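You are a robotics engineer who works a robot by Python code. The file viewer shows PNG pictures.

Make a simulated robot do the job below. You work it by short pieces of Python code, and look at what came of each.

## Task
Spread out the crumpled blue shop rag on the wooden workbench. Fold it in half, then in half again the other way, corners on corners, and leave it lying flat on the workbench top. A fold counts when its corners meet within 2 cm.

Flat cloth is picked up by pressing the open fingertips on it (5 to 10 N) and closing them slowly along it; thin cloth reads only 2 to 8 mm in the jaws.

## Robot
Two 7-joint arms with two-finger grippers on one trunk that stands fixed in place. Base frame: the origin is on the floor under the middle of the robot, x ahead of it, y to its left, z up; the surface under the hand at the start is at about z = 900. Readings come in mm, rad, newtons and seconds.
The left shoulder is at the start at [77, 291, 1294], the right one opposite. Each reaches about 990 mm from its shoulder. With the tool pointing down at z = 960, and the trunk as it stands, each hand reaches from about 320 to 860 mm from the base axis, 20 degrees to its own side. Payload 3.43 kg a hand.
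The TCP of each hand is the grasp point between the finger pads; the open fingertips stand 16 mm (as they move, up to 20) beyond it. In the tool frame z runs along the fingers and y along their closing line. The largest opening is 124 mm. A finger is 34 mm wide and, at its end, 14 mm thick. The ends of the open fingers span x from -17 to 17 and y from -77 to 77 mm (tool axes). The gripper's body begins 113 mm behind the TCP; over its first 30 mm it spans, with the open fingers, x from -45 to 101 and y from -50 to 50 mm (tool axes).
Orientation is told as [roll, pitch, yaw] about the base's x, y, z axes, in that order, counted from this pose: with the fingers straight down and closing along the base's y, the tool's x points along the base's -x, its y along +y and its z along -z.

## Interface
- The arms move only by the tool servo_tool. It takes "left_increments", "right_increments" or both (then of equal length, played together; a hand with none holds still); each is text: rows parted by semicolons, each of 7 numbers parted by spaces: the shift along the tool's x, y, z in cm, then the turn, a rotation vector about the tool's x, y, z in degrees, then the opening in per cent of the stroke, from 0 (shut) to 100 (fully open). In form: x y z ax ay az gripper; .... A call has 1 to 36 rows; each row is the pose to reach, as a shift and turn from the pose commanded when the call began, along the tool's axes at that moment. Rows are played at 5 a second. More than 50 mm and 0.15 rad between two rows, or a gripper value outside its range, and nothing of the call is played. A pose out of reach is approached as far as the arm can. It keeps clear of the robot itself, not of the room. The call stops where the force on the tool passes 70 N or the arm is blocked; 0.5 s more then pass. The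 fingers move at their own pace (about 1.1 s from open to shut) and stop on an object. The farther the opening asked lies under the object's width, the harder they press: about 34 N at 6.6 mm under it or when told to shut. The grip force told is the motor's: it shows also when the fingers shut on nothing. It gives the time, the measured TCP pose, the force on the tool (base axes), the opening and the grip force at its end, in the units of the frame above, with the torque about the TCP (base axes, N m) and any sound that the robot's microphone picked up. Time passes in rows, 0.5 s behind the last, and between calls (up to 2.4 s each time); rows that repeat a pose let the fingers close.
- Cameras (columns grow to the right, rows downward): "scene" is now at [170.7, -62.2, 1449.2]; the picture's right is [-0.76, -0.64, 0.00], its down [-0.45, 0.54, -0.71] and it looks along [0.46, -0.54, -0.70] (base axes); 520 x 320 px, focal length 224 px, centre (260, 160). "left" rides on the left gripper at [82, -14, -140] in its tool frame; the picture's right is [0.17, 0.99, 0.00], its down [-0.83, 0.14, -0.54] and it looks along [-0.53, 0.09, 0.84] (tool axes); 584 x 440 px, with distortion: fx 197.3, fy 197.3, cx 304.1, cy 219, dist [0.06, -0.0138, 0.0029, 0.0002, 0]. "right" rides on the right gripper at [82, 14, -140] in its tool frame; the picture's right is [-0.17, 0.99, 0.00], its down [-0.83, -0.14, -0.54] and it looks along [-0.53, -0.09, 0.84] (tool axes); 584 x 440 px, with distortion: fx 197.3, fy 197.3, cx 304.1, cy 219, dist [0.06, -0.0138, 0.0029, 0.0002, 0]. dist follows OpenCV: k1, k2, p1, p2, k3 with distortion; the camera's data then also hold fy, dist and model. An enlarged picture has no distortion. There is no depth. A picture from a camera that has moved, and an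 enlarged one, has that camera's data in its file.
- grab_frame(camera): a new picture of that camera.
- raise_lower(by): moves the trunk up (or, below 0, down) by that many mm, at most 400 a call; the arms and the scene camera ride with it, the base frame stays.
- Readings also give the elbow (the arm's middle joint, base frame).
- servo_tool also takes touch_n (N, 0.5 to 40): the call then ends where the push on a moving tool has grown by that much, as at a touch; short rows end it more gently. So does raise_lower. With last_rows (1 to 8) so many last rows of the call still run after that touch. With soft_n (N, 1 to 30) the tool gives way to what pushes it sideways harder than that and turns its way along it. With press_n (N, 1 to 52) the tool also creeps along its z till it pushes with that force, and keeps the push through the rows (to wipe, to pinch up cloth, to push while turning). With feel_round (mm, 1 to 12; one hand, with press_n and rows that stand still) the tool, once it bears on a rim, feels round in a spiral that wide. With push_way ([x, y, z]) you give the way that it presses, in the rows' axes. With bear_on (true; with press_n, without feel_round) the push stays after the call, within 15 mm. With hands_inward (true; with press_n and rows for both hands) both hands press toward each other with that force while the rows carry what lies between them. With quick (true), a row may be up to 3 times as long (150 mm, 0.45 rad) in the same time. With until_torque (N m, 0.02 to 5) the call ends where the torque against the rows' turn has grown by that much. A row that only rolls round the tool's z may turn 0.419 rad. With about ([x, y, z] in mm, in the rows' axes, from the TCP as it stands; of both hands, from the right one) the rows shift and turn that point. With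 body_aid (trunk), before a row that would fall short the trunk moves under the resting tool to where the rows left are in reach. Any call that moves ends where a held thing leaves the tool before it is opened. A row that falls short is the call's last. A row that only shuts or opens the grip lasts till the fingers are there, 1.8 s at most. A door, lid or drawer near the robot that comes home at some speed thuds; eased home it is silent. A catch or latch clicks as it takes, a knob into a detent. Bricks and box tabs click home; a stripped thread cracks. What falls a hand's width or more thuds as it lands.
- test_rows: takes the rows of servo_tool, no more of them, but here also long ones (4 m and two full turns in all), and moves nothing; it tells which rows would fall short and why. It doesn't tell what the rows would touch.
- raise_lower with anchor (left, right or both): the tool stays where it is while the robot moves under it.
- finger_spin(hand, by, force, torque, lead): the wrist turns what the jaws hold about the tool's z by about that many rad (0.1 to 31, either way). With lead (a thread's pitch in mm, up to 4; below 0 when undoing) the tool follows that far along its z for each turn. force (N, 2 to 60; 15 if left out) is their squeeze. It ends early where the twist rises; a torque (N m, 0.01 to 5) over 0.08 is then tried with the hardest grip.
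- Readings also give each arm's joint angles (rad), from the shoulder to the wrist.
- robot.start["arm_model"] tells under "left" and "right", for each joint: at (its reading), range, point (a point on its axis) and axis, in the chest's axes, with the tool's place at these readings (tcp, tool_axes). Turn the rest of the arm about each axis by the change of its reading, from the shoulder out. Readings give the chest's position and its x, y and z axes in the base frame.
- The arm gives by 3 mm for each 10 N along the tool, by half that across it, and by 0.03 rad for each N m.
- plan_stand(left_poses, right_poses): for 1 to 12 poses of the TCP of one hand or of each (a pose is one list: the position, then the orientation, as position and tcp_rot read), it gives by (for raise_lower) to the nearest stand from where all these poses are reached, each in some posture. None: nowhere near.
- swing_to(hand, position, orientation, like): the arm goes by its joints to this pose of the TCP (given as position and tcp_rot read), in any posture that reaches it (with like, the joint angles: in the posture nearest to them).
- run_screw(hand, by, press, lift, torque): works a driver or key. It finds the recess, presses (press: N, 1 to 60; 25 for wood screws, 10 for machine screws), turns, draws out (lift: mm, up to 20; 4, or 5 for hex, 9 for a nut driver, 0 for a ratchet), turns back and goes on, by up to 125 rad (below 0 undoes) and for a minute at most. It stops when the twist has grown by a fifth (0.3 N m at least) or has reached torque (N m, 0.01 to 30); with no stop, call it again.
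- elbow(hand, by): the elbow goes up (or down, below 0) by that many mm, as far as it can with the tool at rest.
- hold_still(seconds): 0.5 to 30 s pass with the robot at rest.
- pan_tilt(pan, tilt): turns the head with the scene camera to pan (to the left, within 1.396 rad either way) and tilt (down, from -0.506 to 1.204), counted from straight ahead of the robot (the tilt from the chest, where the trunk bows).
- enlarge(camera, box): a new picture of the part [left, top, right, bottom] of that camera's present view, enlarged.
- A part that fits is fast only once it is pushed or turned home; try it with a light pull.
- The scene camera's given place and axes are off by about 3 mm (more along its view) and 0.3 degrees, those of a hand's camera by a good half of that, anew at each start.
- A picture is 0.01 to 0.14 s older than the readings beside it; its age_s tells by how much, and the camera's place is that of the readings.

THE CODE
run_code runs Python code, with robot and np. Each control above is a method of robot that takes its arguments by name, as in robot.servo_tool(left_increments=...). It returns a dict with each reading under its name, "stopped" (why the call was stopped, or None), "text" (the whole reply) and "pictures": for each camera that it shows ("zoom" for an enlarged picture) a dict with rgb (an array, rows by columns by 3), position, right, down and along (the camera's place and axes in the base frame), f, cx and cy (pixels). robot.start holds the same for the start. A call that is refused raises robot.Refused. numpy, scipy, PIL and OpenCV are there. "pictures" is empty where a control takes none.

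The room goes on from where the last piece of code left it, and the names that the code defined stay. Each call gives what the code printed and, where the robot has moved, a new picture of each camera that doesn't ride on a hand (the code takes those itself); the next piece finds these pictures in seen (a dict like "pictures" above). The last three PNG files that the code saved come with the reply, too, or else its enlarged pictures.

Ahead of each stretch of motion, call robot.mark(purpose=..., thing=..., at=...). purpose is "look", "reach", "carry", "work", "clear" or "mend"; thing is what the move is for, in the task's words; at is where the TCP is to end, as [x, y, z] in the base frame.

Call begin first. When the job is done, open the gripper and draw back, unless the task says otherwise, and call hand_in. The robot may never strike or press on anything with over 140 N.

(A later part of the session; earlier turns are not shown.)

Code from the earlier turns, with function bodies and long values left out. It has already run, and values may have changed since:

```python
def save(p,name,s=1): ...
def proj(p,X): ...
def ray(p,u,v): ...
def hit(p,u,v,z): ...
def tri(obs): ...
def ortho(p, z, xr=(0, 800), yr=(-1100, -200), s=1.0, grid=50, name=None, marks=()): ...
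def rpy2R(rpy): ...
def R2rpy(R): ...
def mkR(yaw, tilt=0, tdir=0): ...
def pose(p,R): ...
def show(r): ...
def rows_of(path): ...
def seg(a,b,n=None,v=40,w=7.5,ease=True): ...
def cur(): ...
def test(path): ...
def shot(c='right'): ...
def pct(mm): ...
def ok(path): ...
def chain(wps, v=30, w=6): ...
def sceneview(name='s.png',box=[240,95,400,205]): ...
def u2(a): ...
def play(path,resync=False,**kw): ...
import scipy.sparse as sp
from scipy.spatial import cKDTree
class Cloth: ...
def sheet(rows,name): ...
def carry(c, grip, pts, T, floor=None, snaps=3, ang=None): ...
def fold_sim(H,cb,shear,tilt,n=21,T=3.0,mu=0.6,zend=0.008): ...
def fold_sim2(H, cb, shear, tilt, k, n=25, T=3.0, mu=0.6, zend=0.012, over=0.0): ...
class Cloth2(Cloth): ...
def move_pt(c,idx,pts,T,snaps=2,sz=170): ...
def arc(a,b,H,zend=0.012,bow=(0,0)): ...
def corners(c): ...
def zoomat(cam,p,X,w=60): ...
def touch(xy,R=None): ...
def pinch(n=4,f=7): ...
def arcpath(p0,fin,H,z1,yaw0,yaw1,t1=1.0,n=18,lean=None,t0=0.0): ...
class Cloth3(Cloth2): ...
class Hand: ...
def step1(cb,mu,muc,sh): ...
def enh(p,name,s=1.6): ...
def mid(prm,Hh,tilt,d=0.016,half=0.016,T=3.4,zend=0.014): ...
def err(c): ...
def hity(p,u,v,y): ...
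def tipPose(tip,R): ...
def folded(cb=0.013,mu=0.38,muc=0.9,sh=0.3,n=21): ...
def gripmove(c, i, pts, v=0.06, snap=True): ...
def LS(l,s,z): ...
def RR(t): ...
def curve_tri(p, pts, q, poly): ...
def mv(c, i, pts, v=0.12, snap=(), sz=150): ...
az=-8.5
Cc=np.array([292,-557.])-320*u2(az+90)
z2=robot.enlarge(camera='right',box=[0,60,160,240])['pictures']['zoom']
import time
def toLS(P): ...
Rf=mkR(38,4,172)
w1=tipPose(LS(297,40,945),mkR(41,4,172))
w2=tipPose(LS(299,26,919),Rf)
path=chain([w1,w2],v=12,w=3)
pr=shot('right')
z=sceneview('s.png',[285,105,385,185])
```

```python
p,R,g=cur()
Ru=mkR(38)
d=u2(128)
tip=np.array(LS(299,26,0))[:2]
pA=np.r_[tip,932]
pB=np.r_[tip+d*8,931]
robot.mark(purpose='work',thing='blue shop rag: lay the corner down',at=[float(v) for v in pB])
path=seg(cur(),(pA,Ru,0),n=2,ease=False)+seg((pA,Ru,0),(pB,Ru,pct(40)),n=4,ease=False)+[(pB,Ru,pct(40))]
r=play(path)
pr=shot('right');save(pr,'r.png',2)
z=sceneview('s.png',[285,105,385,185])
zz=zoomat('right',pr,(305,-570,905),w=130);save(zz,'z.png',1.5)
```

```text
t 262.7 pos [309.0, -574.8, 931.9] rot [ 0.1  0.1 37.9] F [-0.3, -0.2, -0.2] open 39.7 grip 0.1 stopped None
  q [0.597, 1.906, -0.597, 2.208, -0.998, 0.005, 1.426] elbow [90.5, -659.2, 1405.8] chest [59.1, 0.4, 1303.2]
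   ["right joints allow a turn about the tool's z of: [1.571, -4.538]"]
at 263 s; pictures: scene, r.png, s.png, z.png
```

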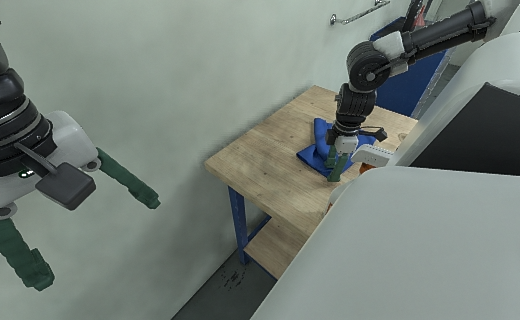

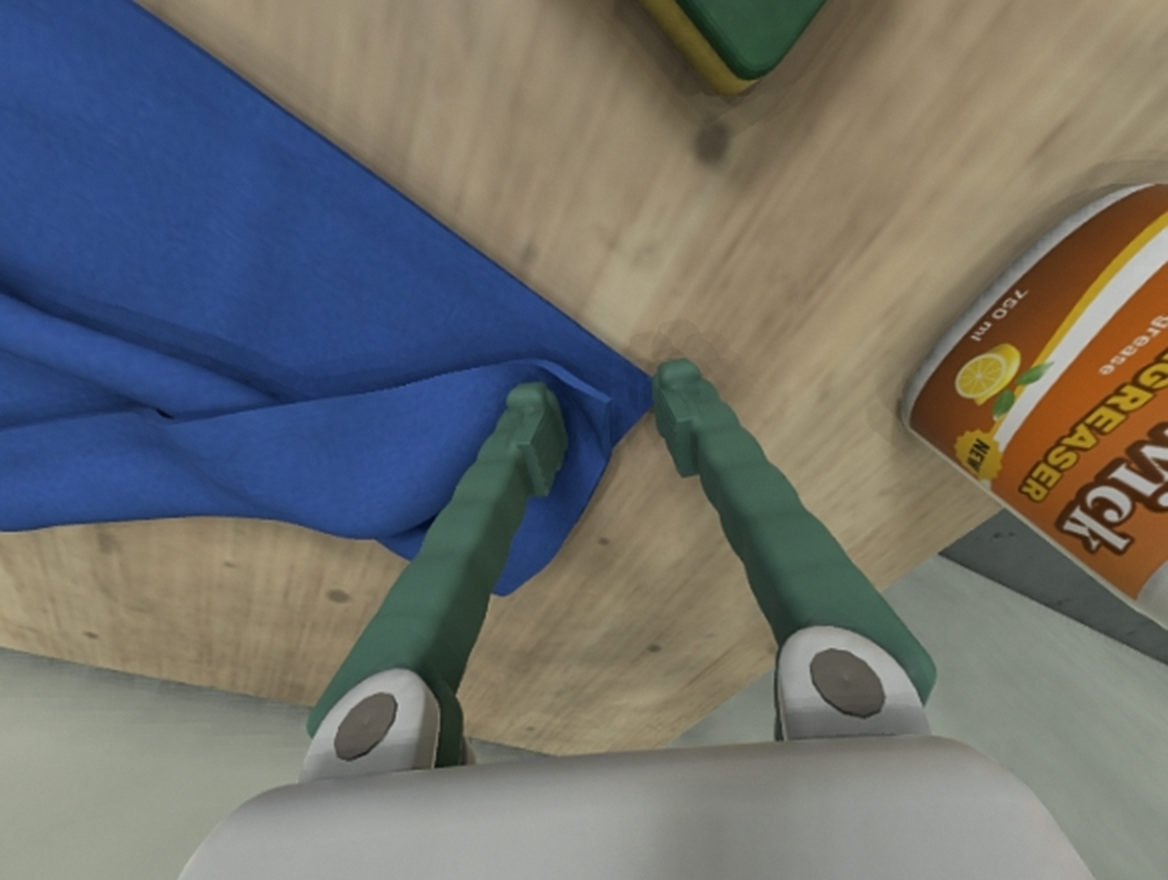

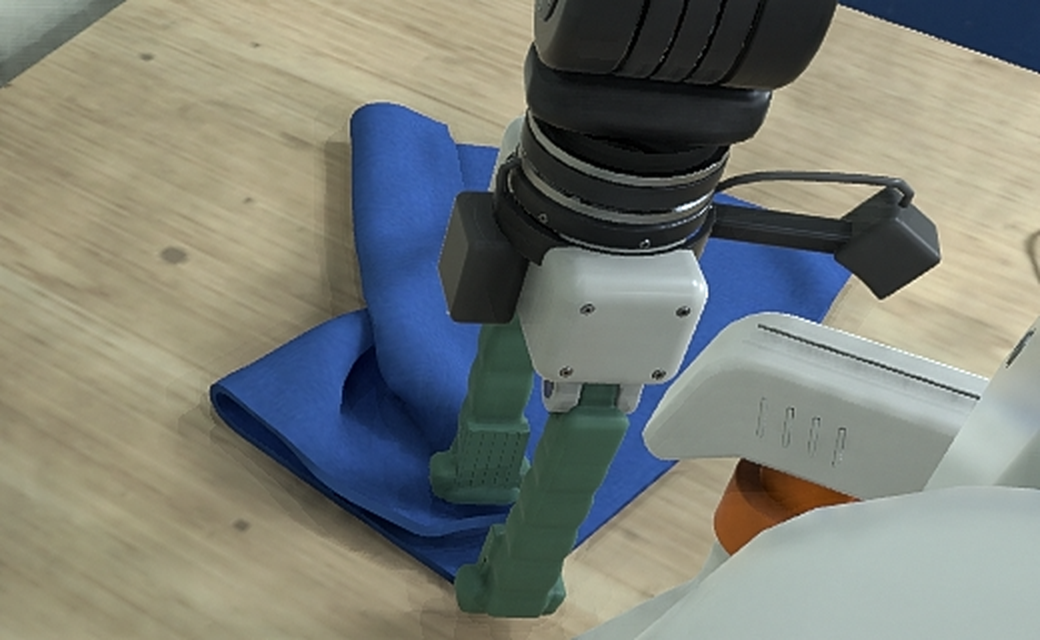

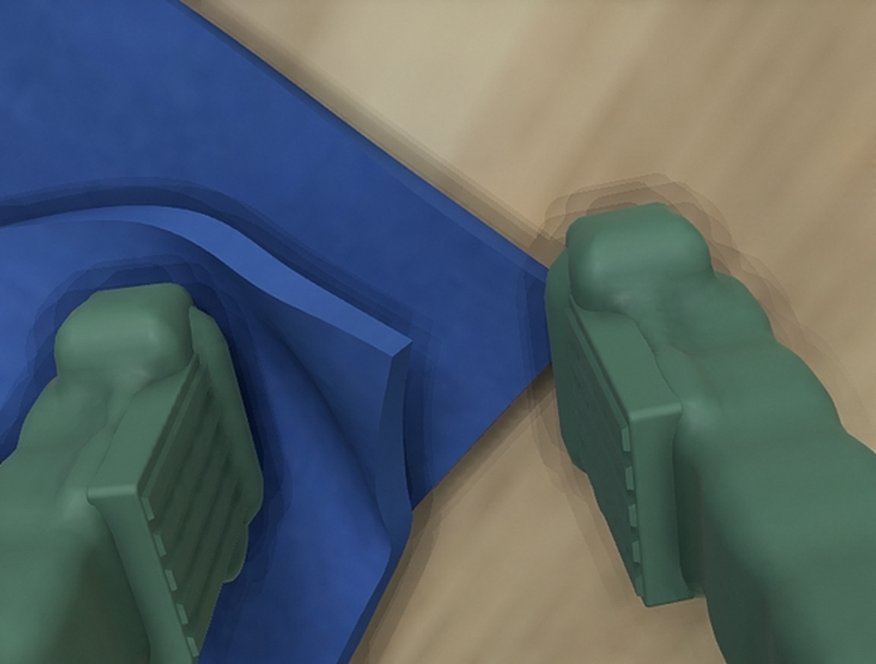

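```python
p,R,g=cur()
d=u2(128)
pC=np.r_[p[:2]+d*25,929.5]
robot.mark(purpose='work',thing='blue shop rag: press the corner flat',at=[float(pC[0]),float(pC[1]),926.])
pm=np.r_[p[:2]+d*14,929.5]
r=play(seg(cur(),(pm,R,pct(38)),n=2,ease=False)+seg((pm,R,pct(38)),(pC,R,pct(18)),n=3,ease=False))
r=play([(pC,R,pct(18))]*12,press_n=7,resync=True)
pr=shot('right');save(pr,'r.png',2)
z=sceneview('s.png',[285,105,385,185])
zz=zoomat('right',pr,(300,-565,905),w=130);save(zz,'z.png',1.5)
```

```text
t 264.1 pos [293.0, -554.5, 930.5] rot [-0.1  0.1 37.9] F [-0.3, -0.5, 0.0] open 17.6 grip 0.0 stopped None
  q [0.607, 1.918, -0.625, 2.292, -0.981, -0.04, 1.485] elbow [90.6, -659.2, 1410.5] chest [59.1, 0.4, 1303.2]
   ["right joints allow a turn about the tool's z of: [1.396, -4.538]"]
t 266.7 pos [292.7, -554.0, 922.2] rot [-0.3  0.  37.8] F [-1.0, -0.8, 8.0] open 17.1 grip 0.1 stopped None
  q [0.597, 1.899, -0.628, 2.283, -0.979, -0.063, 1.478] elbow [91.1, -657.3, 1403.9] chest [59.0, 1.6, 1303.6]
   ["right joints allow a turn about the tool's z of: [1.396, -4.538]"]
at 267 s; pictures: scene, r.png, s.png, z.png
```

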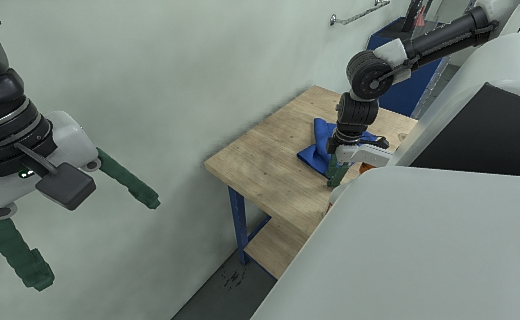

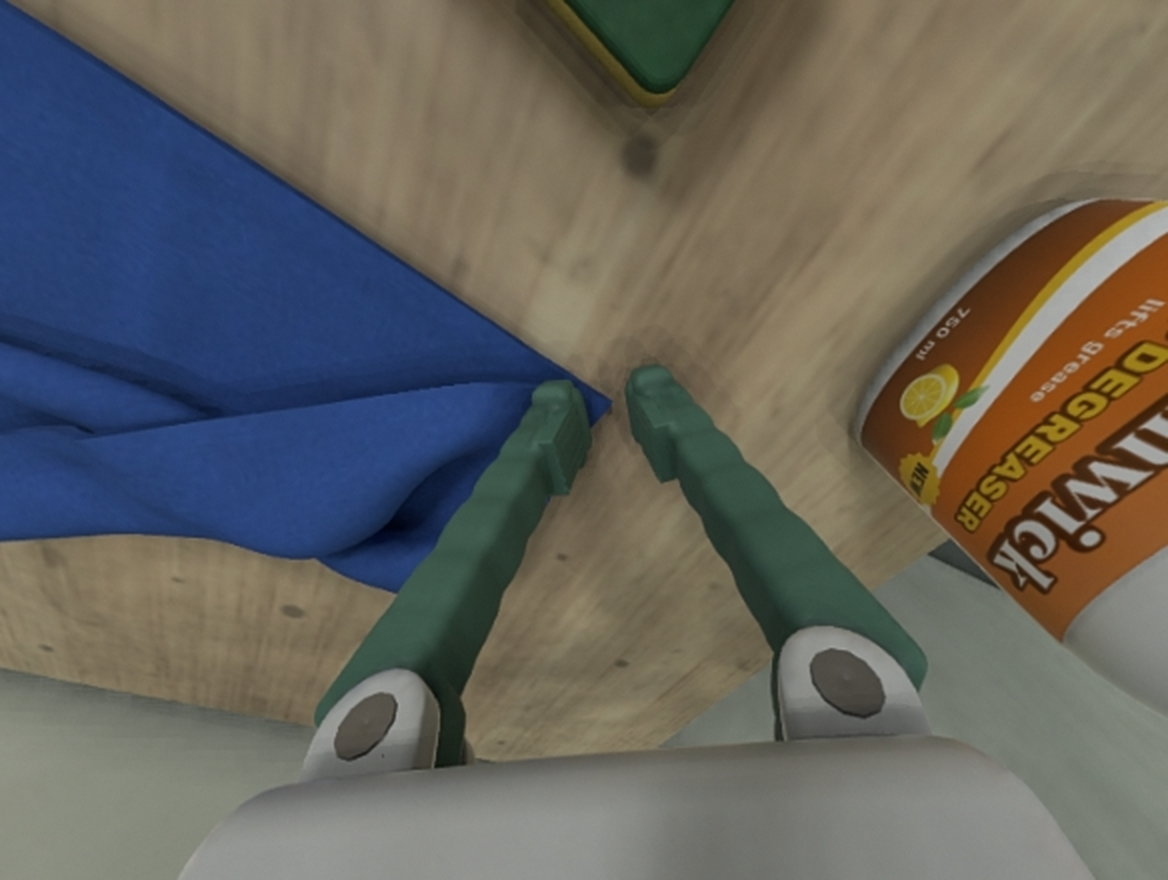

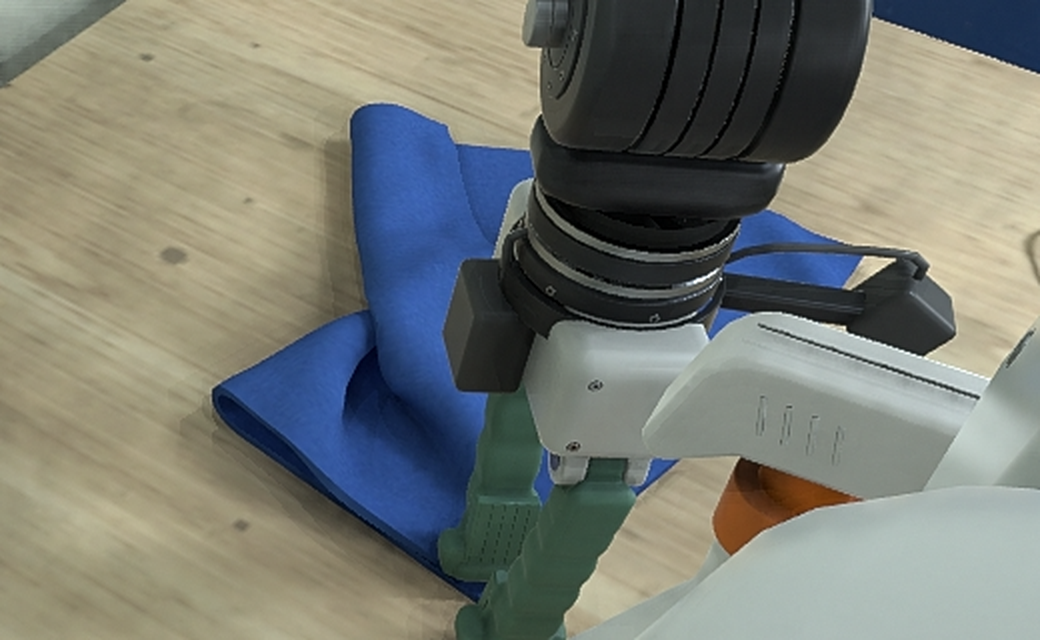

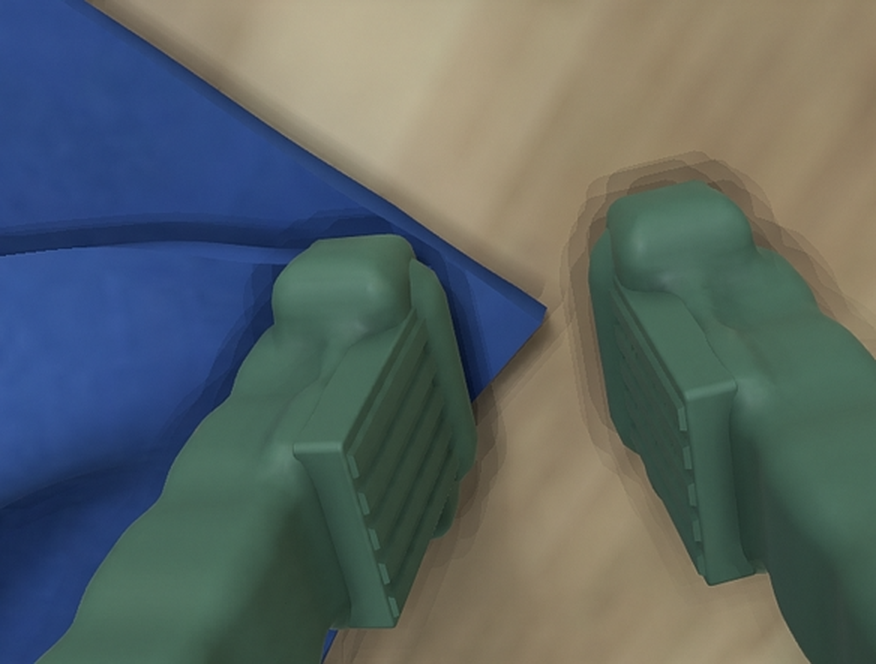

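```python
for zz_ in (910,925,940): print(hit(z,447/2,126/2,zz_).round())
p,R,g=cur()
tgt=np.array([462,-815,995.])
robot.mark(purpose='reach',thing='blue shop rag: far corner B',at=[float(v) for v in tgt])
path=chain([(p+[0,0,25],R,g),(p+[35,-45,75],mkR(60),pct(30)),((400,-730,1010),mkR(120),pct(45)),(tgt,mkR(165),pct(50))],v=32,w=7)
print(len(path));test(path)
r=play(path)
pr=shot('right');save(pr,'r.png',2);pB1=pr
z=sceneview('s.png',[285,105,385,185]);zB1=z
zz=zoomat('right',pr,(465,-825,920),w=170);save(zz,'z.png',1.5);zzB1=zz
```

```text
[ 461. -830.  910.]
[ 453. -809.  925.]
[ 445. -787.  940.]
22
TEST every row is in reach
t 271.8 pos [459.8, -814.8, 995.6] rot [-2.00e-01  1.00e-01  1.65e+02] F [0.1, 0.3, 0.6] open 49.9 grip 0.1 stopped None
  q [-0.316, 2.215, -0.264, 1.127, -0.55, 0.831, -1.065] elbow [257.5, -603.2, 1427.6] chest [59.5, 1.2, 1303.5]
   ["right joints allow a turn about the tool's z of: [4.712, -3.316]"]
at 272 s; pictures: scene, r.png, s.png, z.png
```

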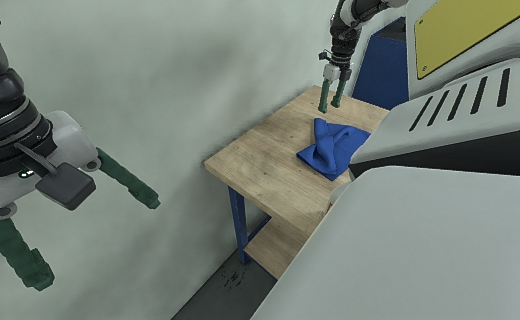

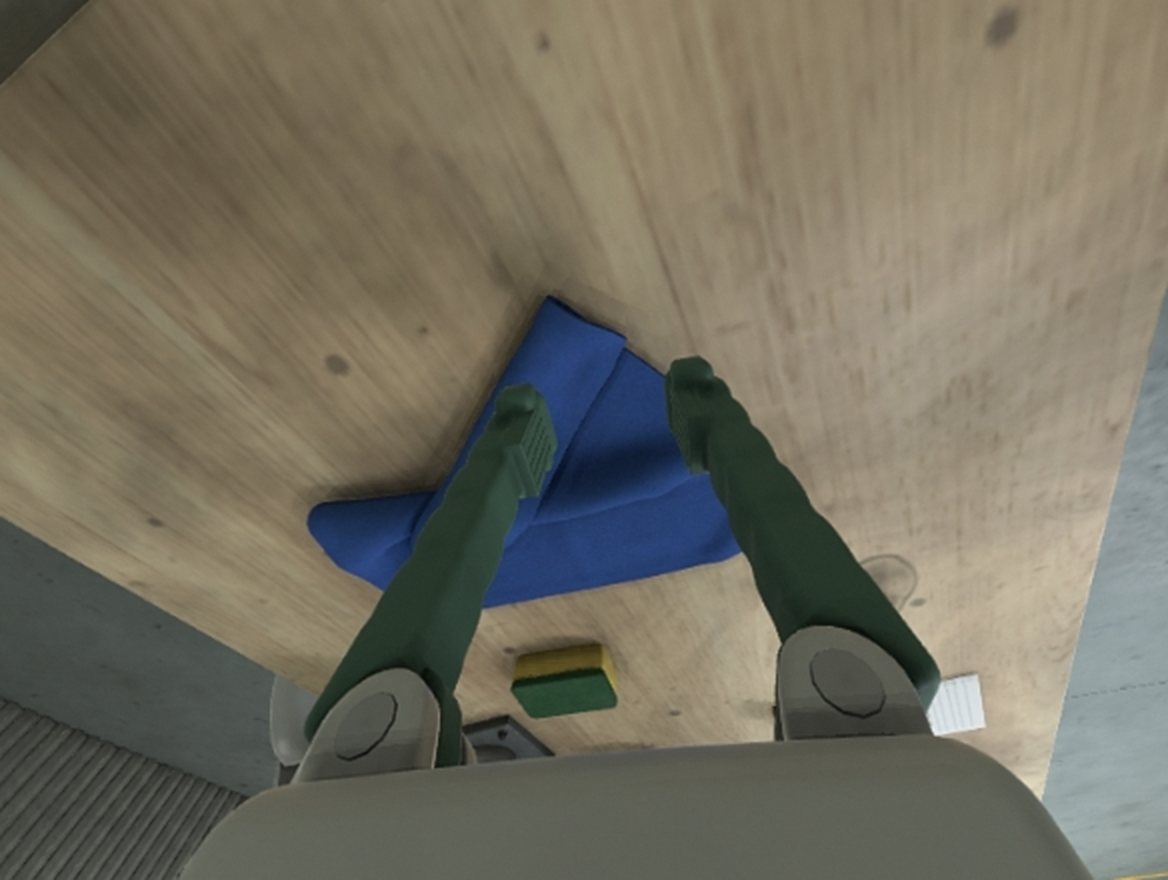

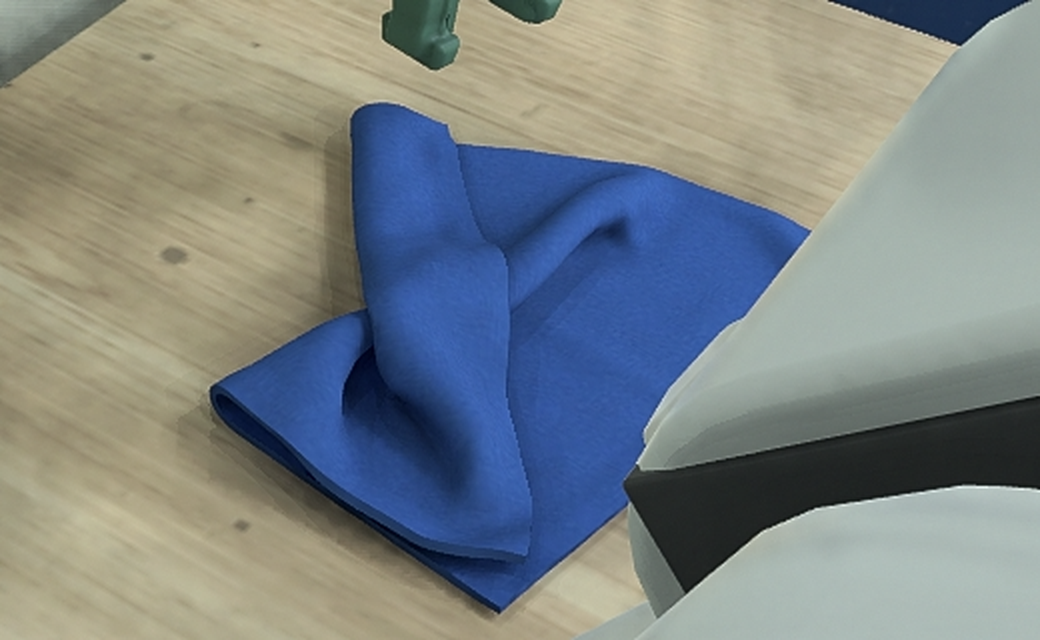

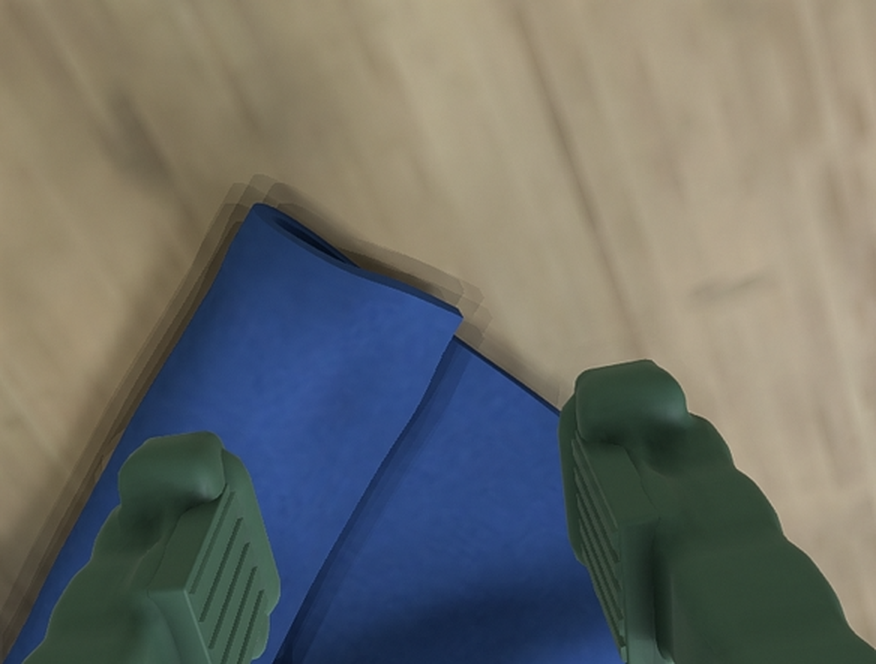

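```python
X,res=tri([(zB1,447/2,125/2),(zzB1,462/1.5,317/1.5)]);print('B',X.round(1),res,toLS(X));Bp=X
for zz_ in (908,915,922): P=hit(zB1,527/2,555/2,zz_);print('A',P.round(),toLS(P))
P=hit(zB1,498/2,610/2,904);print('D',P.round(),toLS(P))
for nm,uv in dict(loopback=(257,204),cross1=(358,267),cross2=(453,337),e=(560,413)).items():
    for h in (904,915):
        P=hit(zzB1,uv[0]/1.5,uv[1]/1.5,h);print(nm,P.round(),toLS(P))
ortho(zB1,906,xr=(200,650),yr=(-950,-500),s=2,name='o.png')
ortho(pB1,906,xr=(200,650),yr=(-950,-500),s=2,name='o2.png')
za=zoomat('scene',seen['scene'],(320,-580,910),w=45);save(za,'z.png',2)
```

```text
B [ 462.2 -829.4  910.4] [array([-0.7,  0.1]), array([1.7, 1.5])] [ 75.7 208.6]
A [ 293. -586.  908.] [291.6   5.8]
A [ 292. -579.  915.] [298.    3.2]
A [ 290. -572.  922.] [304.5   0.6]
D [ 290. -556.  904.] [320.7  -2.3]
loopback [ 502. -798.  904.] [112.6 243.3]
loopback [ 504. -801.  915.] [110.4 245.3]
cross1 [ 481. -812.  904.] [ 95.8 224.4]
cross1 [ 483. -814.  915.] [ 94.4 227.3]
cross2 [ 457. -825.  904.] [ 79.6 203. ]
cross2 [ 461. -826.  915.] [ 79. 207.]
e [ 429. -841.  904.] [ 59.7 177.7]
e [ 434. -841.  915.] [ 60.  182.8]
at 272 s; pictures: o.png, o2.png, z.png
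```

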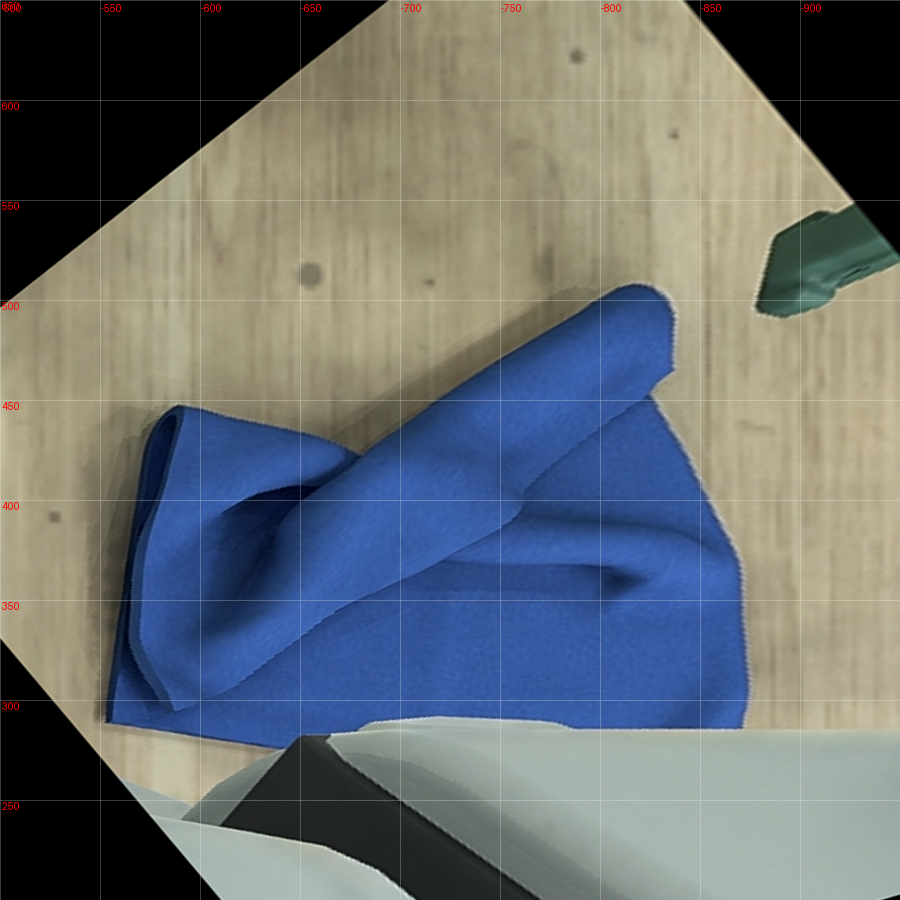

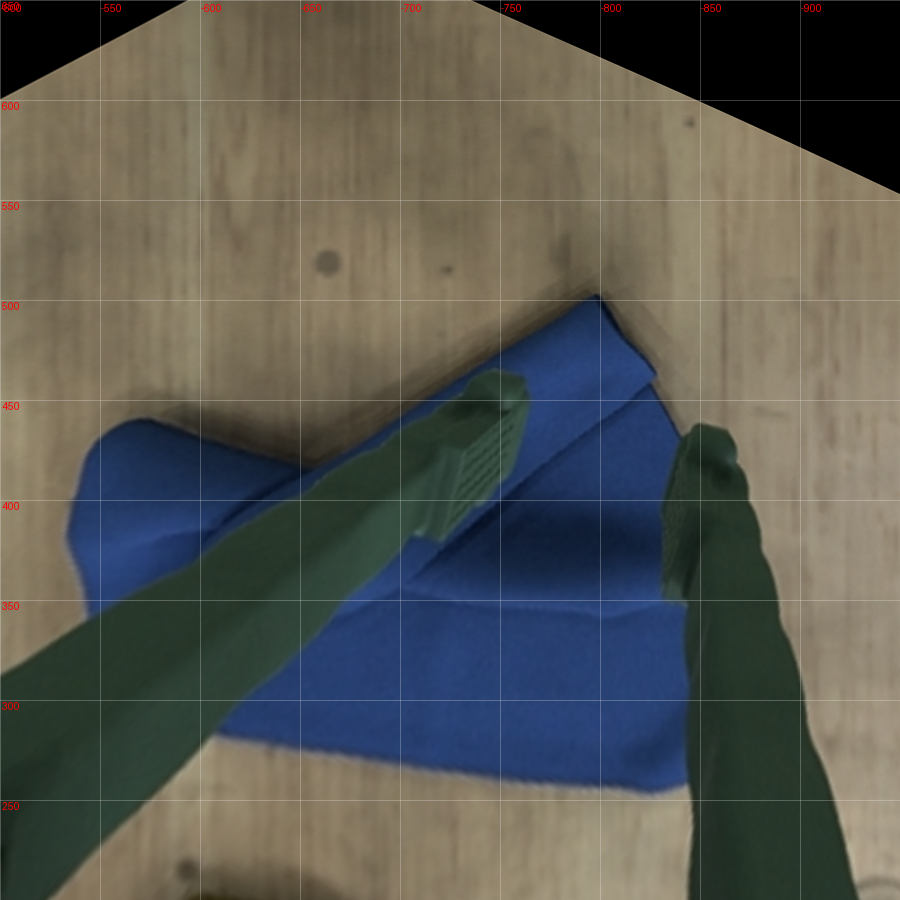

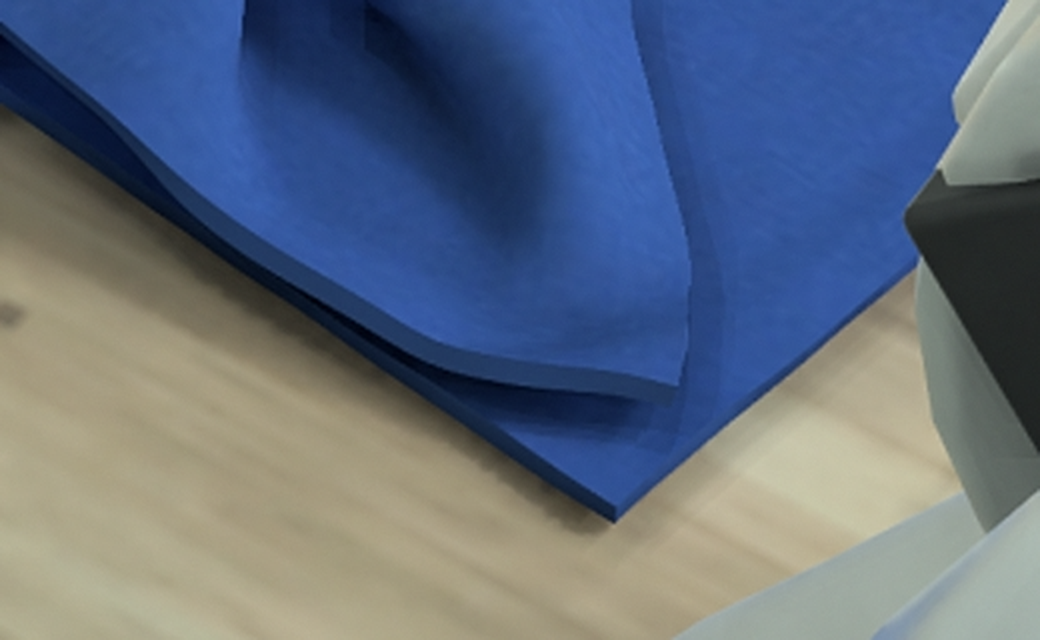

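```python
import copy,os
print(os.cpu_count())
def W(q): return np.array([320-q[0],q[1],q[2]])/1000
def drag(c,idx,paths,T):
    g=np.array(idx);P=[np.vstack([c.x[i]]+[W(q) for q in pp]) for i,pp in zip(idx,paths)]
    def tr(t): return np.array([[np.interp(t,np.linspace(0,1,len(p)),p[:,k]) for k in range(3)] for p in P])
    c.run(T,g,tr)
def LSof(c,i): x=c.x[i]*1000;return np.round([320-x[0],x[1],x[2]]).astype(int)
rows=[];st={}
t0=time.time()
for prm in [(0.013,0.38,0.9,0.3),(0.017,0.38,0.9,0.3),(0.017,0.38,0.9,0.08),(0.021,0.38,0.9,0.15)]:
    c=Cloth3(n=21,L=0.32,c=prm[0],mu=prm[1],muc=prm[2],shear=prm[3]);iA,iB=c.id[0,-1],c.id[-1,-1]
    ims=[]
    drag(c,[iA,iB],[[(315,290,60),(300,220,110)],[(3,315,10),(15,295,30)]],1.2);ims.append(c.draw(200,-0.08,0.4))
    drag(c,[iA,iB],[[(295,140,115),(300,50,75)],[(35,260,40),(58,220,28)]],1.4);ims.append(c.draw(200,-0.08,0.4))
    drag(c,[iA,iB],[[(308,3,12)],[(76,209,8)]],0.7);ims.append(c.draw(200,-0.08,0.4))
    c.run(0.7);ims.append(c.draw(200,-0.08,0.4));rows.append(ims);st[prm]=c
    print(prm,LSof(c,iA),LSof(c,iB),[LSof(c,c.id[-1,j]).tolist() for j in (0,7,12,17)],time.time()-t0)
sheet(rows,'sim.png')
```

```text
2
(0.013, 0.38, 0.9, 0.3) [304   6   4] [ 72 208   0] [[-1, 10, 0], [13, 121, 0], [24, 201, 0], [37, 181, 19]] 6.724355697631836
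(0.017, 0.38, 0.9, 0.3) [299   9   4] [ 20 165   0] [[-1, 23, 0], [29, 131, 0], [52, 208, 0], [43, 207, 5]] 13.978049039840698
(0.017, 0.38, 0.9, 0.08) [297  13   4] [ 34 186  16] [[-1, 19, 0], [24, 128, 0], [43, 206, 0], [33, 199, 4]] 20.095247745513916
(0.021, 0.38, 0.9, 0.15) [299   8   4] [ 74 207   8] [[-3, 22, 0], [22, 131, 0], [40, 209, 0], [34, 185, 10]] 26.523709774017334
at 272 s; pictures: sim.png
```

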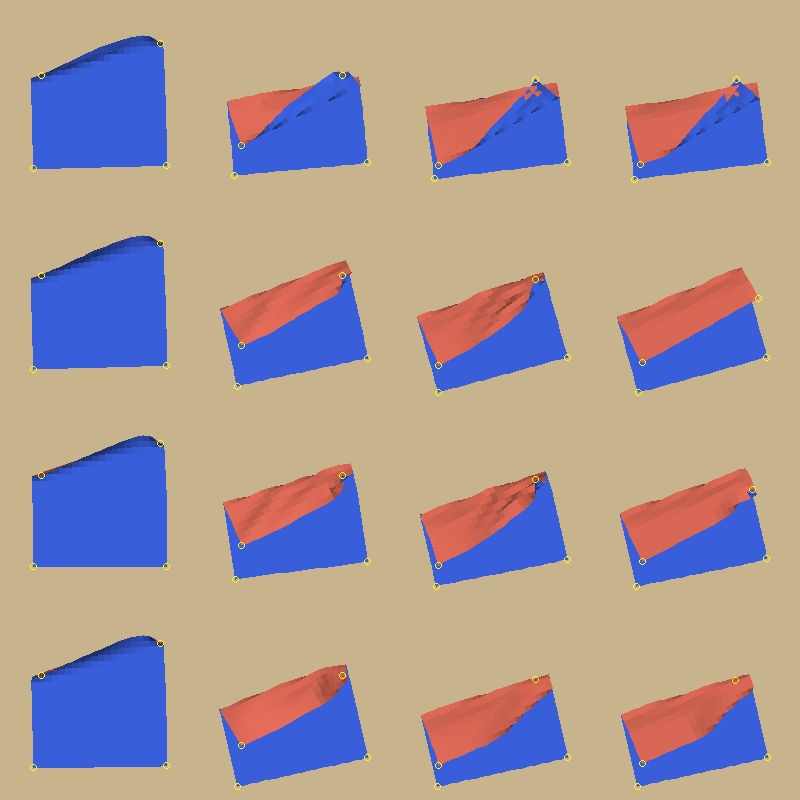

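```python
def setup(prm):
    c=Cloth3(n=21,L=0.32,c=prm[0],mu=prm[1],muc=prm[2],shear=prm[3]);iA,iB=c.id[0,-1],c.id[-1,-1]
    pin=[int(i) for i in np.r_[c.id[:,:6].ravel(),c.id[:3,6:9].ravel()]]
    pp=[[LSof(c,i)] for i in pin]
    e1,e2=c.id[-1,12],c.id[-1,16]
    ims=[]
    drag(c,[iA,iB,e1,e2]+pin,[[(315,290,60),(300,220,110)],[(10,305,30),(20,280,55)],[(5,190,0)],[(12,255,0)]]+pp,1.0)
    drag(c,[iA,iB,e1,e2]+pin,[[(295,140,115),(300,50,75)],[(35,250,45),(58,222,28)],[(42,182,0)],[(70,238,0)]]+pp,1.2);ims.append(c.draw(200,-0.08,0.4))
    drag(c,[iA,iB,e1,e2]+pin,[[(308,3,12)],[(76,209,8)],[(58,176,0)],[(96,226,0)]]+pp,0.7);ims.append(c.draw(200,-0.08,0.4))
    c.run(0.7);ims.append(c.draw(200,-0.08,0.4))
    return c,ims
rows=[];st={};t0=time.time()
for prm in [(0.013,0.6,0.9,0.3),(0.017,0.6,0.9,0.3),(0.013,0.6,0.9,0.08),(0.017,0.6,0.9,0.1)]:
    c,ims=setup(prm);rows.append(ims);st[prm]=c;iA,iB=c.id[0,-1],c.id[-1,-1]
    print(prm,LSof(c,iA),LSof(c,iB),[LSof(c,c.id[-1,j]).tolist() for j in (0,7,12,17)],c.x[:,2].max(),time.time()-t0)
sheet(rows,'sim.png')
```

```text
(0.013, 0.6, 0.9, 0.3) [305  26   9] [ 53 184   3] [[0, 1, 0], [9, 111, 18], [45, 179, 0], [68, 226, 12]] 0.04874044274084521 65.36761498451233
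(0.017, 0.6, 0.9, 0.3) [286  14  23] [138 262  28] [[0, 1, 0], [7, 114, 1], [54, 174, 12], [109, 223, 28]] 0.033178934013963296 124.56740593910217
(0.013, 0.6, 0.9, 0.08) [293  14   4] [ 67 209   4] [[-1, 3, 0], [9, 116, 0], [43, 188, 0], [106, 237, 3]] 0.037094160817148406 183.54179167747498
(0.017, 0.6, 0.9, 0.1) [297  14   4] [157 235   0] [[-1, 3, 0], [7, 115, 0], [49, 183, 0], [109, 227, 0]] 0.03316051006209468 238.22446727752686
at 272 s; pictures: sim.png
```

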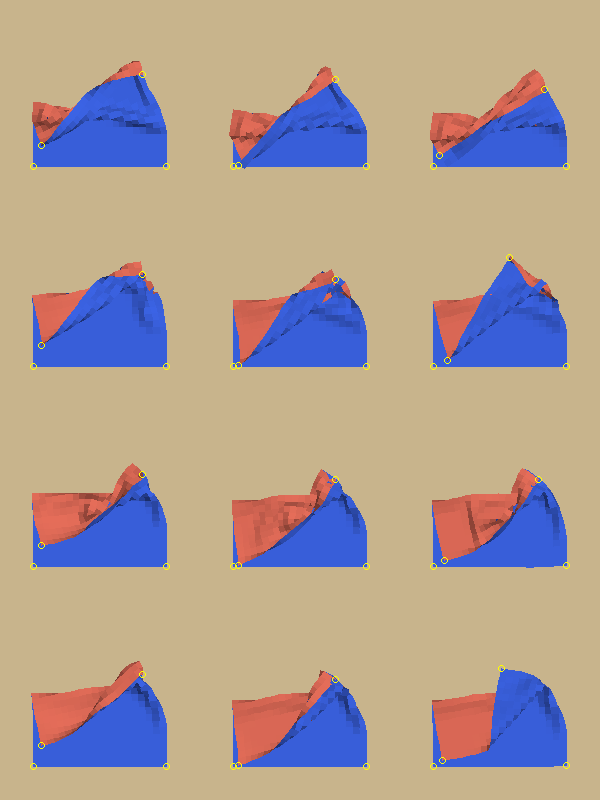

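```python
c0=st[(0.013,0.6,0.9,0.3)]
iA,iB,iD,iC=c0.id[0,-1],c0.id[-1,-1],c0.id[0,0],c0.id[-1,0]
def report(c):
    X=c.x.reshape(21,21,3)*1000
    e=np.linalg.norm(X[:,-1,:2]-X[:,0,:2],axis=1)
    return dict(AD=int(e[0]),BC=int(e[-1]),mid=int(e[10]),emax=int(e.max()),zmax=int(X[...,2].max()),zlow=int(X[:,:9,2].max()),D=LSof(c,iD)[:2].tolist(),C=LSof(c,iC)[:2].tolist(),Ff=LSof(c,c.id[-1,10]).tolist(),Fn=LSof(c,c.id[0,10]).tolist())
trajs={
 'low':[(70,180,40),(45,130,60),(20,70,55),(3,10,25),(0,0,8)],
 'mid':[(78,190,55),(75,145,115),(45,80,120),(15,25,70),(0,0,8)],
 'high':[(85,190,70),(100,140,165),(80,70,180),(30,15,110),(0,0,8)],
 'vhigh':[(90,190,80),(130,130,205),(130,70,230),(60,20,160),(15,0,70),(0,0,8)],
}
def trial(c0,tr,mu=None,v=0.14):
    c=copy.deepcopy(c0)
    if mu: c.mu=mu
    ims=mv(c,iB,tr,v=v,snap=range(1,len(tr)),sz=170);c.run(0.6);ims.append(c.draw(170,-0.08,0.4));return c,ims
rows=[];t0=time.time();out={}
for k,tr in trajs.items():
    c,ims=trial(c0,tr,0.5);rows.append(ims);out[k]=c;print(k,report(c),round(time.time()-t0))
sheet(rows,'sim.png')
```

```text
low {'AD': 34, 'BC': 29, 'mid': 74, 'emax': 80, 'zmax': 46, 'zlow': 17, 'D': [321, 4], 'C': [1, -9], 'Ff': [7, 79, 18], 'Fn': [321, 105, 5]} 6
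mid {'AD': 33, 'BC': 12, 'mid': 73, 'emax': 73, 'zmax': 46, 'zlow': 15, 'D': [320, 0], 'C': [0, 0], 'Ff': [7, 113, 12], 'Fn': [321, 80, 2]} 13
high {'AD': 45, 'BC': 14, 'mid': 30, 'emax': 45, 'zmax': 39, 'zlow': 15, 'D': [320, 0], 'C': [0, 0], 'Ff': [2, 65, 4], 'Fn': [321, 82, 4]} 21
vhigh {'AD': 24, 'BC': 2, 'mid': 13, 'emax': 34, 'zmax': 35, 'zlow': 15, 'D': [320, 0], 'C': [0, 1], 'Ff': [5, 64, 4], 'Fn': [323, 99, 4]} 31
at 272 s; pictures: sim.png
```

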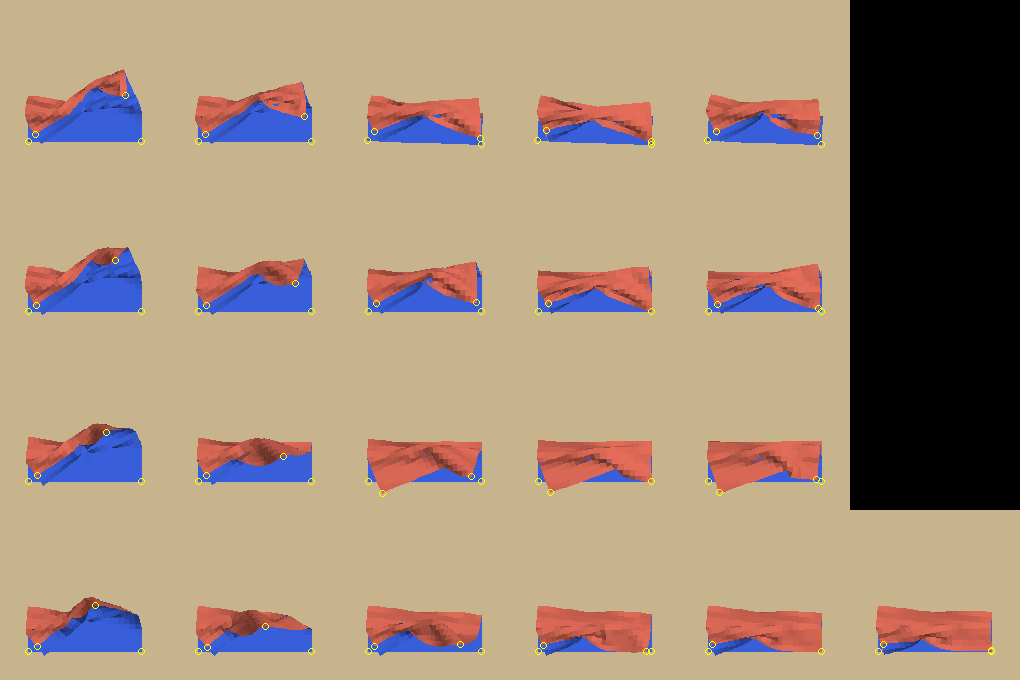

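```python
rows=[];t0=time.time()
for prm in [(0.011,0.5,0.9,0.3),(0.013,0.5,0.9,0.3),(0.016,0.5,0.9,0.3)]:
    row=[]
    for Hh,tl in [(0.07,50),(0.10,50)]:
        c,ims=mid(prm,Hh,tl);row+=ims;print(prm,Hh,tl,corners(c),report(c),round(time.time()-t0))
    rows.append(row)
sheet(rows,'sim.png')
```

```text
(0.011, 0.5, 0.9, 0.3) 0.07 50 [[0, 11, 0], [0, 75, 9], [320, 11, 0], [320, 75, 9]] {'AD': 64, 'BC': 64, 'mid': 63, 'emax': 64, 'zmax': 8, 'zlow': 0, 'D': [320, 11], 'C': [0, 11], 'Ff': [0, 171, 0], 'Fn': [320, 171, 0]} 8
(0.011, 0.5, 0.9, 0.3) 0.1 50 [[0, 12, 0], [4, 33, 9], [320, 12, 0], [316, 33, 9]] {'AD': 21, 'BC': 21, 'mid': 27, 'emax': 27, 'zmax': 15, 'zlow': 0, 'D': [320, 12], 'C': [0, 12], 'Ff': [0, 159, 16], 'Fn': [320, 159, 16]} 15
(0.013, 0.5, 0.9, 0.3) 0.07 50 [[0, 11, 0], [0, 11, 4], [320, 11, 0], [320, 11, 4]] {'AD': 0, 'BC': 0, 'mid': 0, 'emax': 0, 'zmax': 5, 'zlow': 0, 'D': [320, 11], 'C': [0, 11], 'Ff': [0, 170, 0], 'Fn': [320, 170, 0]} 23
(0.013, 0.5, 0.9, 0.3) 0.1 50 [[0, 12, 0], [0, 5, 4], [320, 12, 0], [320, 5, 4]] {'AD': 6, 'BC': 6, 'mid': 5, 'emax': 6, 'zmax': 13, 'zlow': 0, 'D': [320, 12], 'C': [0, 12], 'Ff': [0, 164, 14], 'Fn': [320, 164, 14]} 30
(0.016, 0.5, 0.9, 0.3) 0.07 50 [[0, 10, 0], [0, 12, 4], [320, 10, 0], [320, 12, 4]] {'AD': 1, 'BC': 1, 'mid': 0, 'emax': 1, 'zmax': 6, 'zlow': 0, 'D': [320, 10], 'C': [0, 10], 'Ff': [0, 170, 0], 'Fn': [320, 170, 0]} 38
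(0.016, 0.5, 0.9, 0.3) 0.1 50 [[0, 11, 0], [0, 5, 4], [320, 11, 0], [320, 5, 4]] {'AD': 5, 'BC': 5, 'mid': 5, 'emax': 5, 'zmax': 13, 'zlow': 0, 'D': [320, 11], 'C': [0, 11], 'Ff': [0, 164, 13], 'Fn': [320, 164, 13]} 45
at 272 s; pictures: sim.png
```

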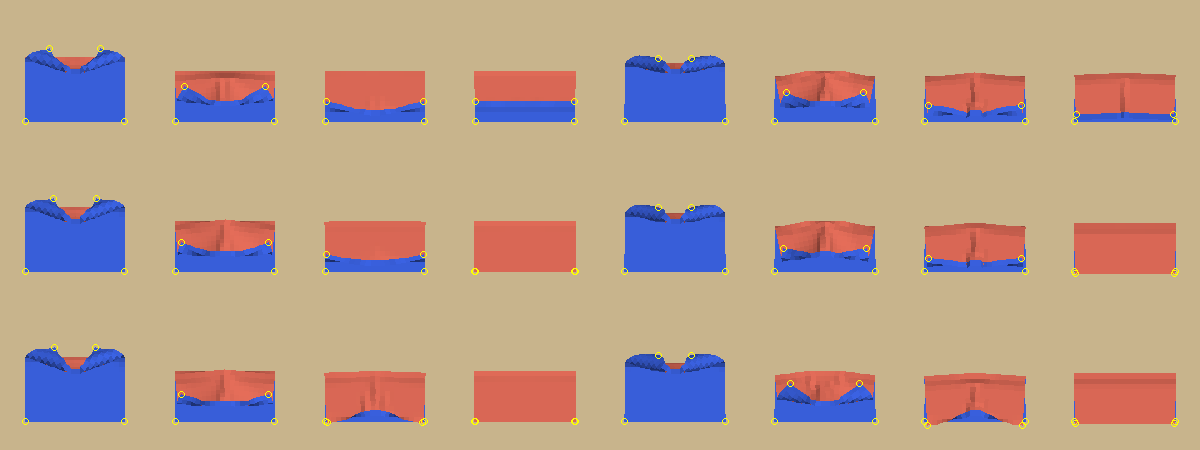

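```python
class Cloth4(Cloth2):
    def __init__(s,**k):
        super().__init__(**k);s.t=0.004;id=s.id;n=s.n
        a,b,c_,d=id[:-1,:-1].ravel(),id[1:,:-1].ravel(),id[1:,1:].ravel(),id[:-1,1:].ravel()
        par=((np.arange(n-1)[:,None]+np.arange(n-1)[None])%2).ravel()==0
        s.T=np.vstack([np.where(par[:,None],np.c_[a,b,c_],np.c_[a,b,d]),np.where(par[:,None],np.c_[a,c_,d],np.c_[b,c_,d])])
        E=np.vstack([np.c_[id[:-1].ravel(),id[1:].ravel()],np.c_[id[:,:-1].ravel(),id[:,1:].ravel()]])
        s.P=np.vstack([np.c_[id.ravel(),id.ravel()],E]);s.puv=s.uv[s.P].mean(1);s.tuv=s.uv[s.T].mean(1);s.G=None;s.it=0;del s.side
    def broad(s):
        P=s.x[s.P].mean(1);C=s.x[s.T].mean(1)
        m=cKDTree(P).sparse_distance_matrix(cKDTree(C),s.h*0.75+0.004,output_type='ndarray')
        i,j=m['i'],m['j'];k=np.linalg.norm(s.puv[i]-s.tuv[j],axis=1)>1.7*s.h;s.ci,s.cj=i[k],j[k]
    def narrow(s):
        i,j=s.ci,s.cj;s.G=None
        if not len(i): return
        x=s.x;X=x[s.T];e1=X[:,1]-X[:,0];e2=X[:,2]-X[:,0];N=np.cross(e1,e2);A2=(N*N).sum(1)[:,None];g1=np.cross(e2,N)/A2;g2=np.cross(N,e1)/A2;N/=np.sqrt(A2)
        r=x[s.P].mean(1)[i]-X[j,0];d=(r*N[j]).sum(1);b1=(r*g1[j]).sum(1);b2=(r*g2[j]).sum(1);b0=1-b1-b2
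        k=(np.minimum(np.minimum(b0,b1),b2)>-0.04)&(abs(d)<s.t+0.001)
        if not k.any(): return
        i,j=i[k],j[k];m=len(i);w=np.c_[np.full((m,2),.5),-b0[k],-b1[k],-b2[k]];cols=np.c_[s.P[i],s.T[j]]
        s.G=sp.csr_matrix((w.ravel(),cols.ravel(),np.arange(0,5*m+1,5)),shape=(m,len(x)));s.GT=s.G.T.tocsr();s.nn=N[j]*np.sign(d[k])[:,None]
        cnt=np.bincount(cols.ravel(),abs(w).ravel(),len(x));s.me=1/(abs(w)*cnt[cols]).sum(1)
    def run(s,T,grip=None,traj=None):
        dt=s.dt;N=int(T/dt);x,v=s.x,s.v
        for it in range(N):
            if s.it%24==0: s.broad()
            if s.it%6==0: s.narrow()
            s.it+=1
            d=s.D@x;l=np.sqrt((d*d).sum(1));u=d/l[:,None];dv=s.D@v
            f=s.k*(l-s.l0)+s.k*dt*0.5*(dv*u).sum(1)
            xe=x+0.004*v;b=s.A@xe;th=2*np.arcsin(np.minimum(np.sqrt((b*b).sum(1))/(2*s.h),0.995))+1e-6
            a=-(s.DT@(u*f[:,None]))-s.AT@(b*(s.kb*np.minimum(th/np.sin(th),8))[:,None])-s.KT@xe-6*v;a[:,2]-=9.81
            v+=a*dt
            if s.G is not None:
                nn=s.nn;g=((s.G@x)*nn).sum(1)-s.t;rv=s.G@v;vn=(rv*nn).sum(1)
                J=np.maximum(0,-g/dt*0.15-vn)
                rt=rv-vn[:,None]*nn;rl=np.sqrt((rt*rt).sum(1))+1e-9
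                v+=s.GT@((nn*J[:,None]-rt*np.minimum(1,s.muc*J/rl)[:,None])*s.me[:,None])
            pen=np.maximum(0,-x[:,2]/dt-v[:,2]);v[:,2]+=pen
            vt=np.sqrt(v[:,0]**2+v[:,1]**2)+1e-12
            v[:,:2]*=np.maximum(0,1-s.mu*pen/vt)[:,None]
            if grip is not None: v[grip]=(traj((it+1)/N)-x[grip])/dt
            x+=v*dt
def drag(c,idx,paths,T,pin=()):
    g=np.array(list(idx)+list(pin));tt=np.linspace(0,1,61)
    P=[np.vstack([c.x[i]]+[W(q) for q in pp]) for i,pp in zip(idx,paths)]
    Q=np.stack([np.stack([np.interp(tt,np.linspace(0,1,len(p)),p[:,k]) for k in range(3)],1) for p in P]+[np.tile(c.x[i],(61,1)) for i in pin],1)
    def tr(t):
        k=min(int(t*60),59);f=t*60-k;return Q[k]*(1-f)+Q[k+1]*f
    c.run(T,g,tr)
def setup(prm):
    c=Cloth4(n=21,L=0.32,c=prm[0],mu=prm[1],muc=prm[2],shear=prm[3]);iA,iB=c.id[0,-1],c.id[-1,-1]
    pin=[int(i) for i in np.r_[c.id[:,:6].ravel(),c.id[:3,6:10].ravel()]]
    e1,e2=c.id[-1,12],c.id[-1,16]
    ims=[]
    drag(c,[iA,iB,e1,e2],[[(315,290,60),(300,220,110)],[(10,305,30),(20,280,55)],[(5,190,0)],[(12,255,0)]],1.0,pin)
    drag(c,[iA,iB,e1,e2],[[(295,140,115),(300,50,75)],[(35,250,45),(58,222,28)],[(42,182,0)],[(70,238,0)]],1.2,pin);ims.append(c.draw(200,-0.08,0.4))
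    drag(c,[iA,iB,e1,e2],[[(308,3,12)],[(76,209,8)],[(58,176,0)],[(96,226,0)]],0.7,pin);ims.append(c.draw(200,-0.08,0.4))
    drag(c,[iA,iB],[[(308,3,6)],[(76,209,6)]],0.5,pin)
    c.run(0.7);ims.append(c.draw(200,-0.08,0.4))
    return c,ims
rows=[];st={};t0=time.time()
for prm in [(0.013,0.5,0.9,0.3),(0.015,0.5,0.9,0.3),(0.013,0.5,0.9,0.6),(0.015,0.5,0.9,0.6)]:
    c,ims=setup(prm);rows.append(ims);st[prm]=c
    print(prm,LSof(c,iA),LSof(c,iB),[LSof(c,c.id[-1,j]).tolist() for j in (0,7,12,17)],c.x[:,2].max(),time.time()-t0)
sheet(rows,'sim.png')
```

```text
(0.013, 0.5, 0.9, 0.3) [300  -1  13] [ 73 197   4] [[0, 1, 0], [8, 111, 16], [50, 175, 0], [68, 209, 19]] 0.05195746425862349 9.26362133026123
(0.015, 0.5, 0.9, 0.3) [292  -2  25] [165 221  26] [[0, 1, 0], [5, 110, 16], [46, 176, 22], [118, 209, 30]] 0.03680594236927237 17.873580932617188
(0.013, 0.5, 0.9, 0.6) [318  52   7] [120 264   0] [[0, 1, 0], [1, 112, 7], [28, 176, 20], [84, 232, 5]] 0.04101036296617473 29.62627601623535
(0.015, 0.5, 0.9, 0.6) [306   8  22] [105 240   0] [[0, 0, 0], [1, 113, 0], [19, 160, 22], [65, 214, 1]] 0.03675430161148591 42.34407329559326
at 272 s; pictures: sim.png
```

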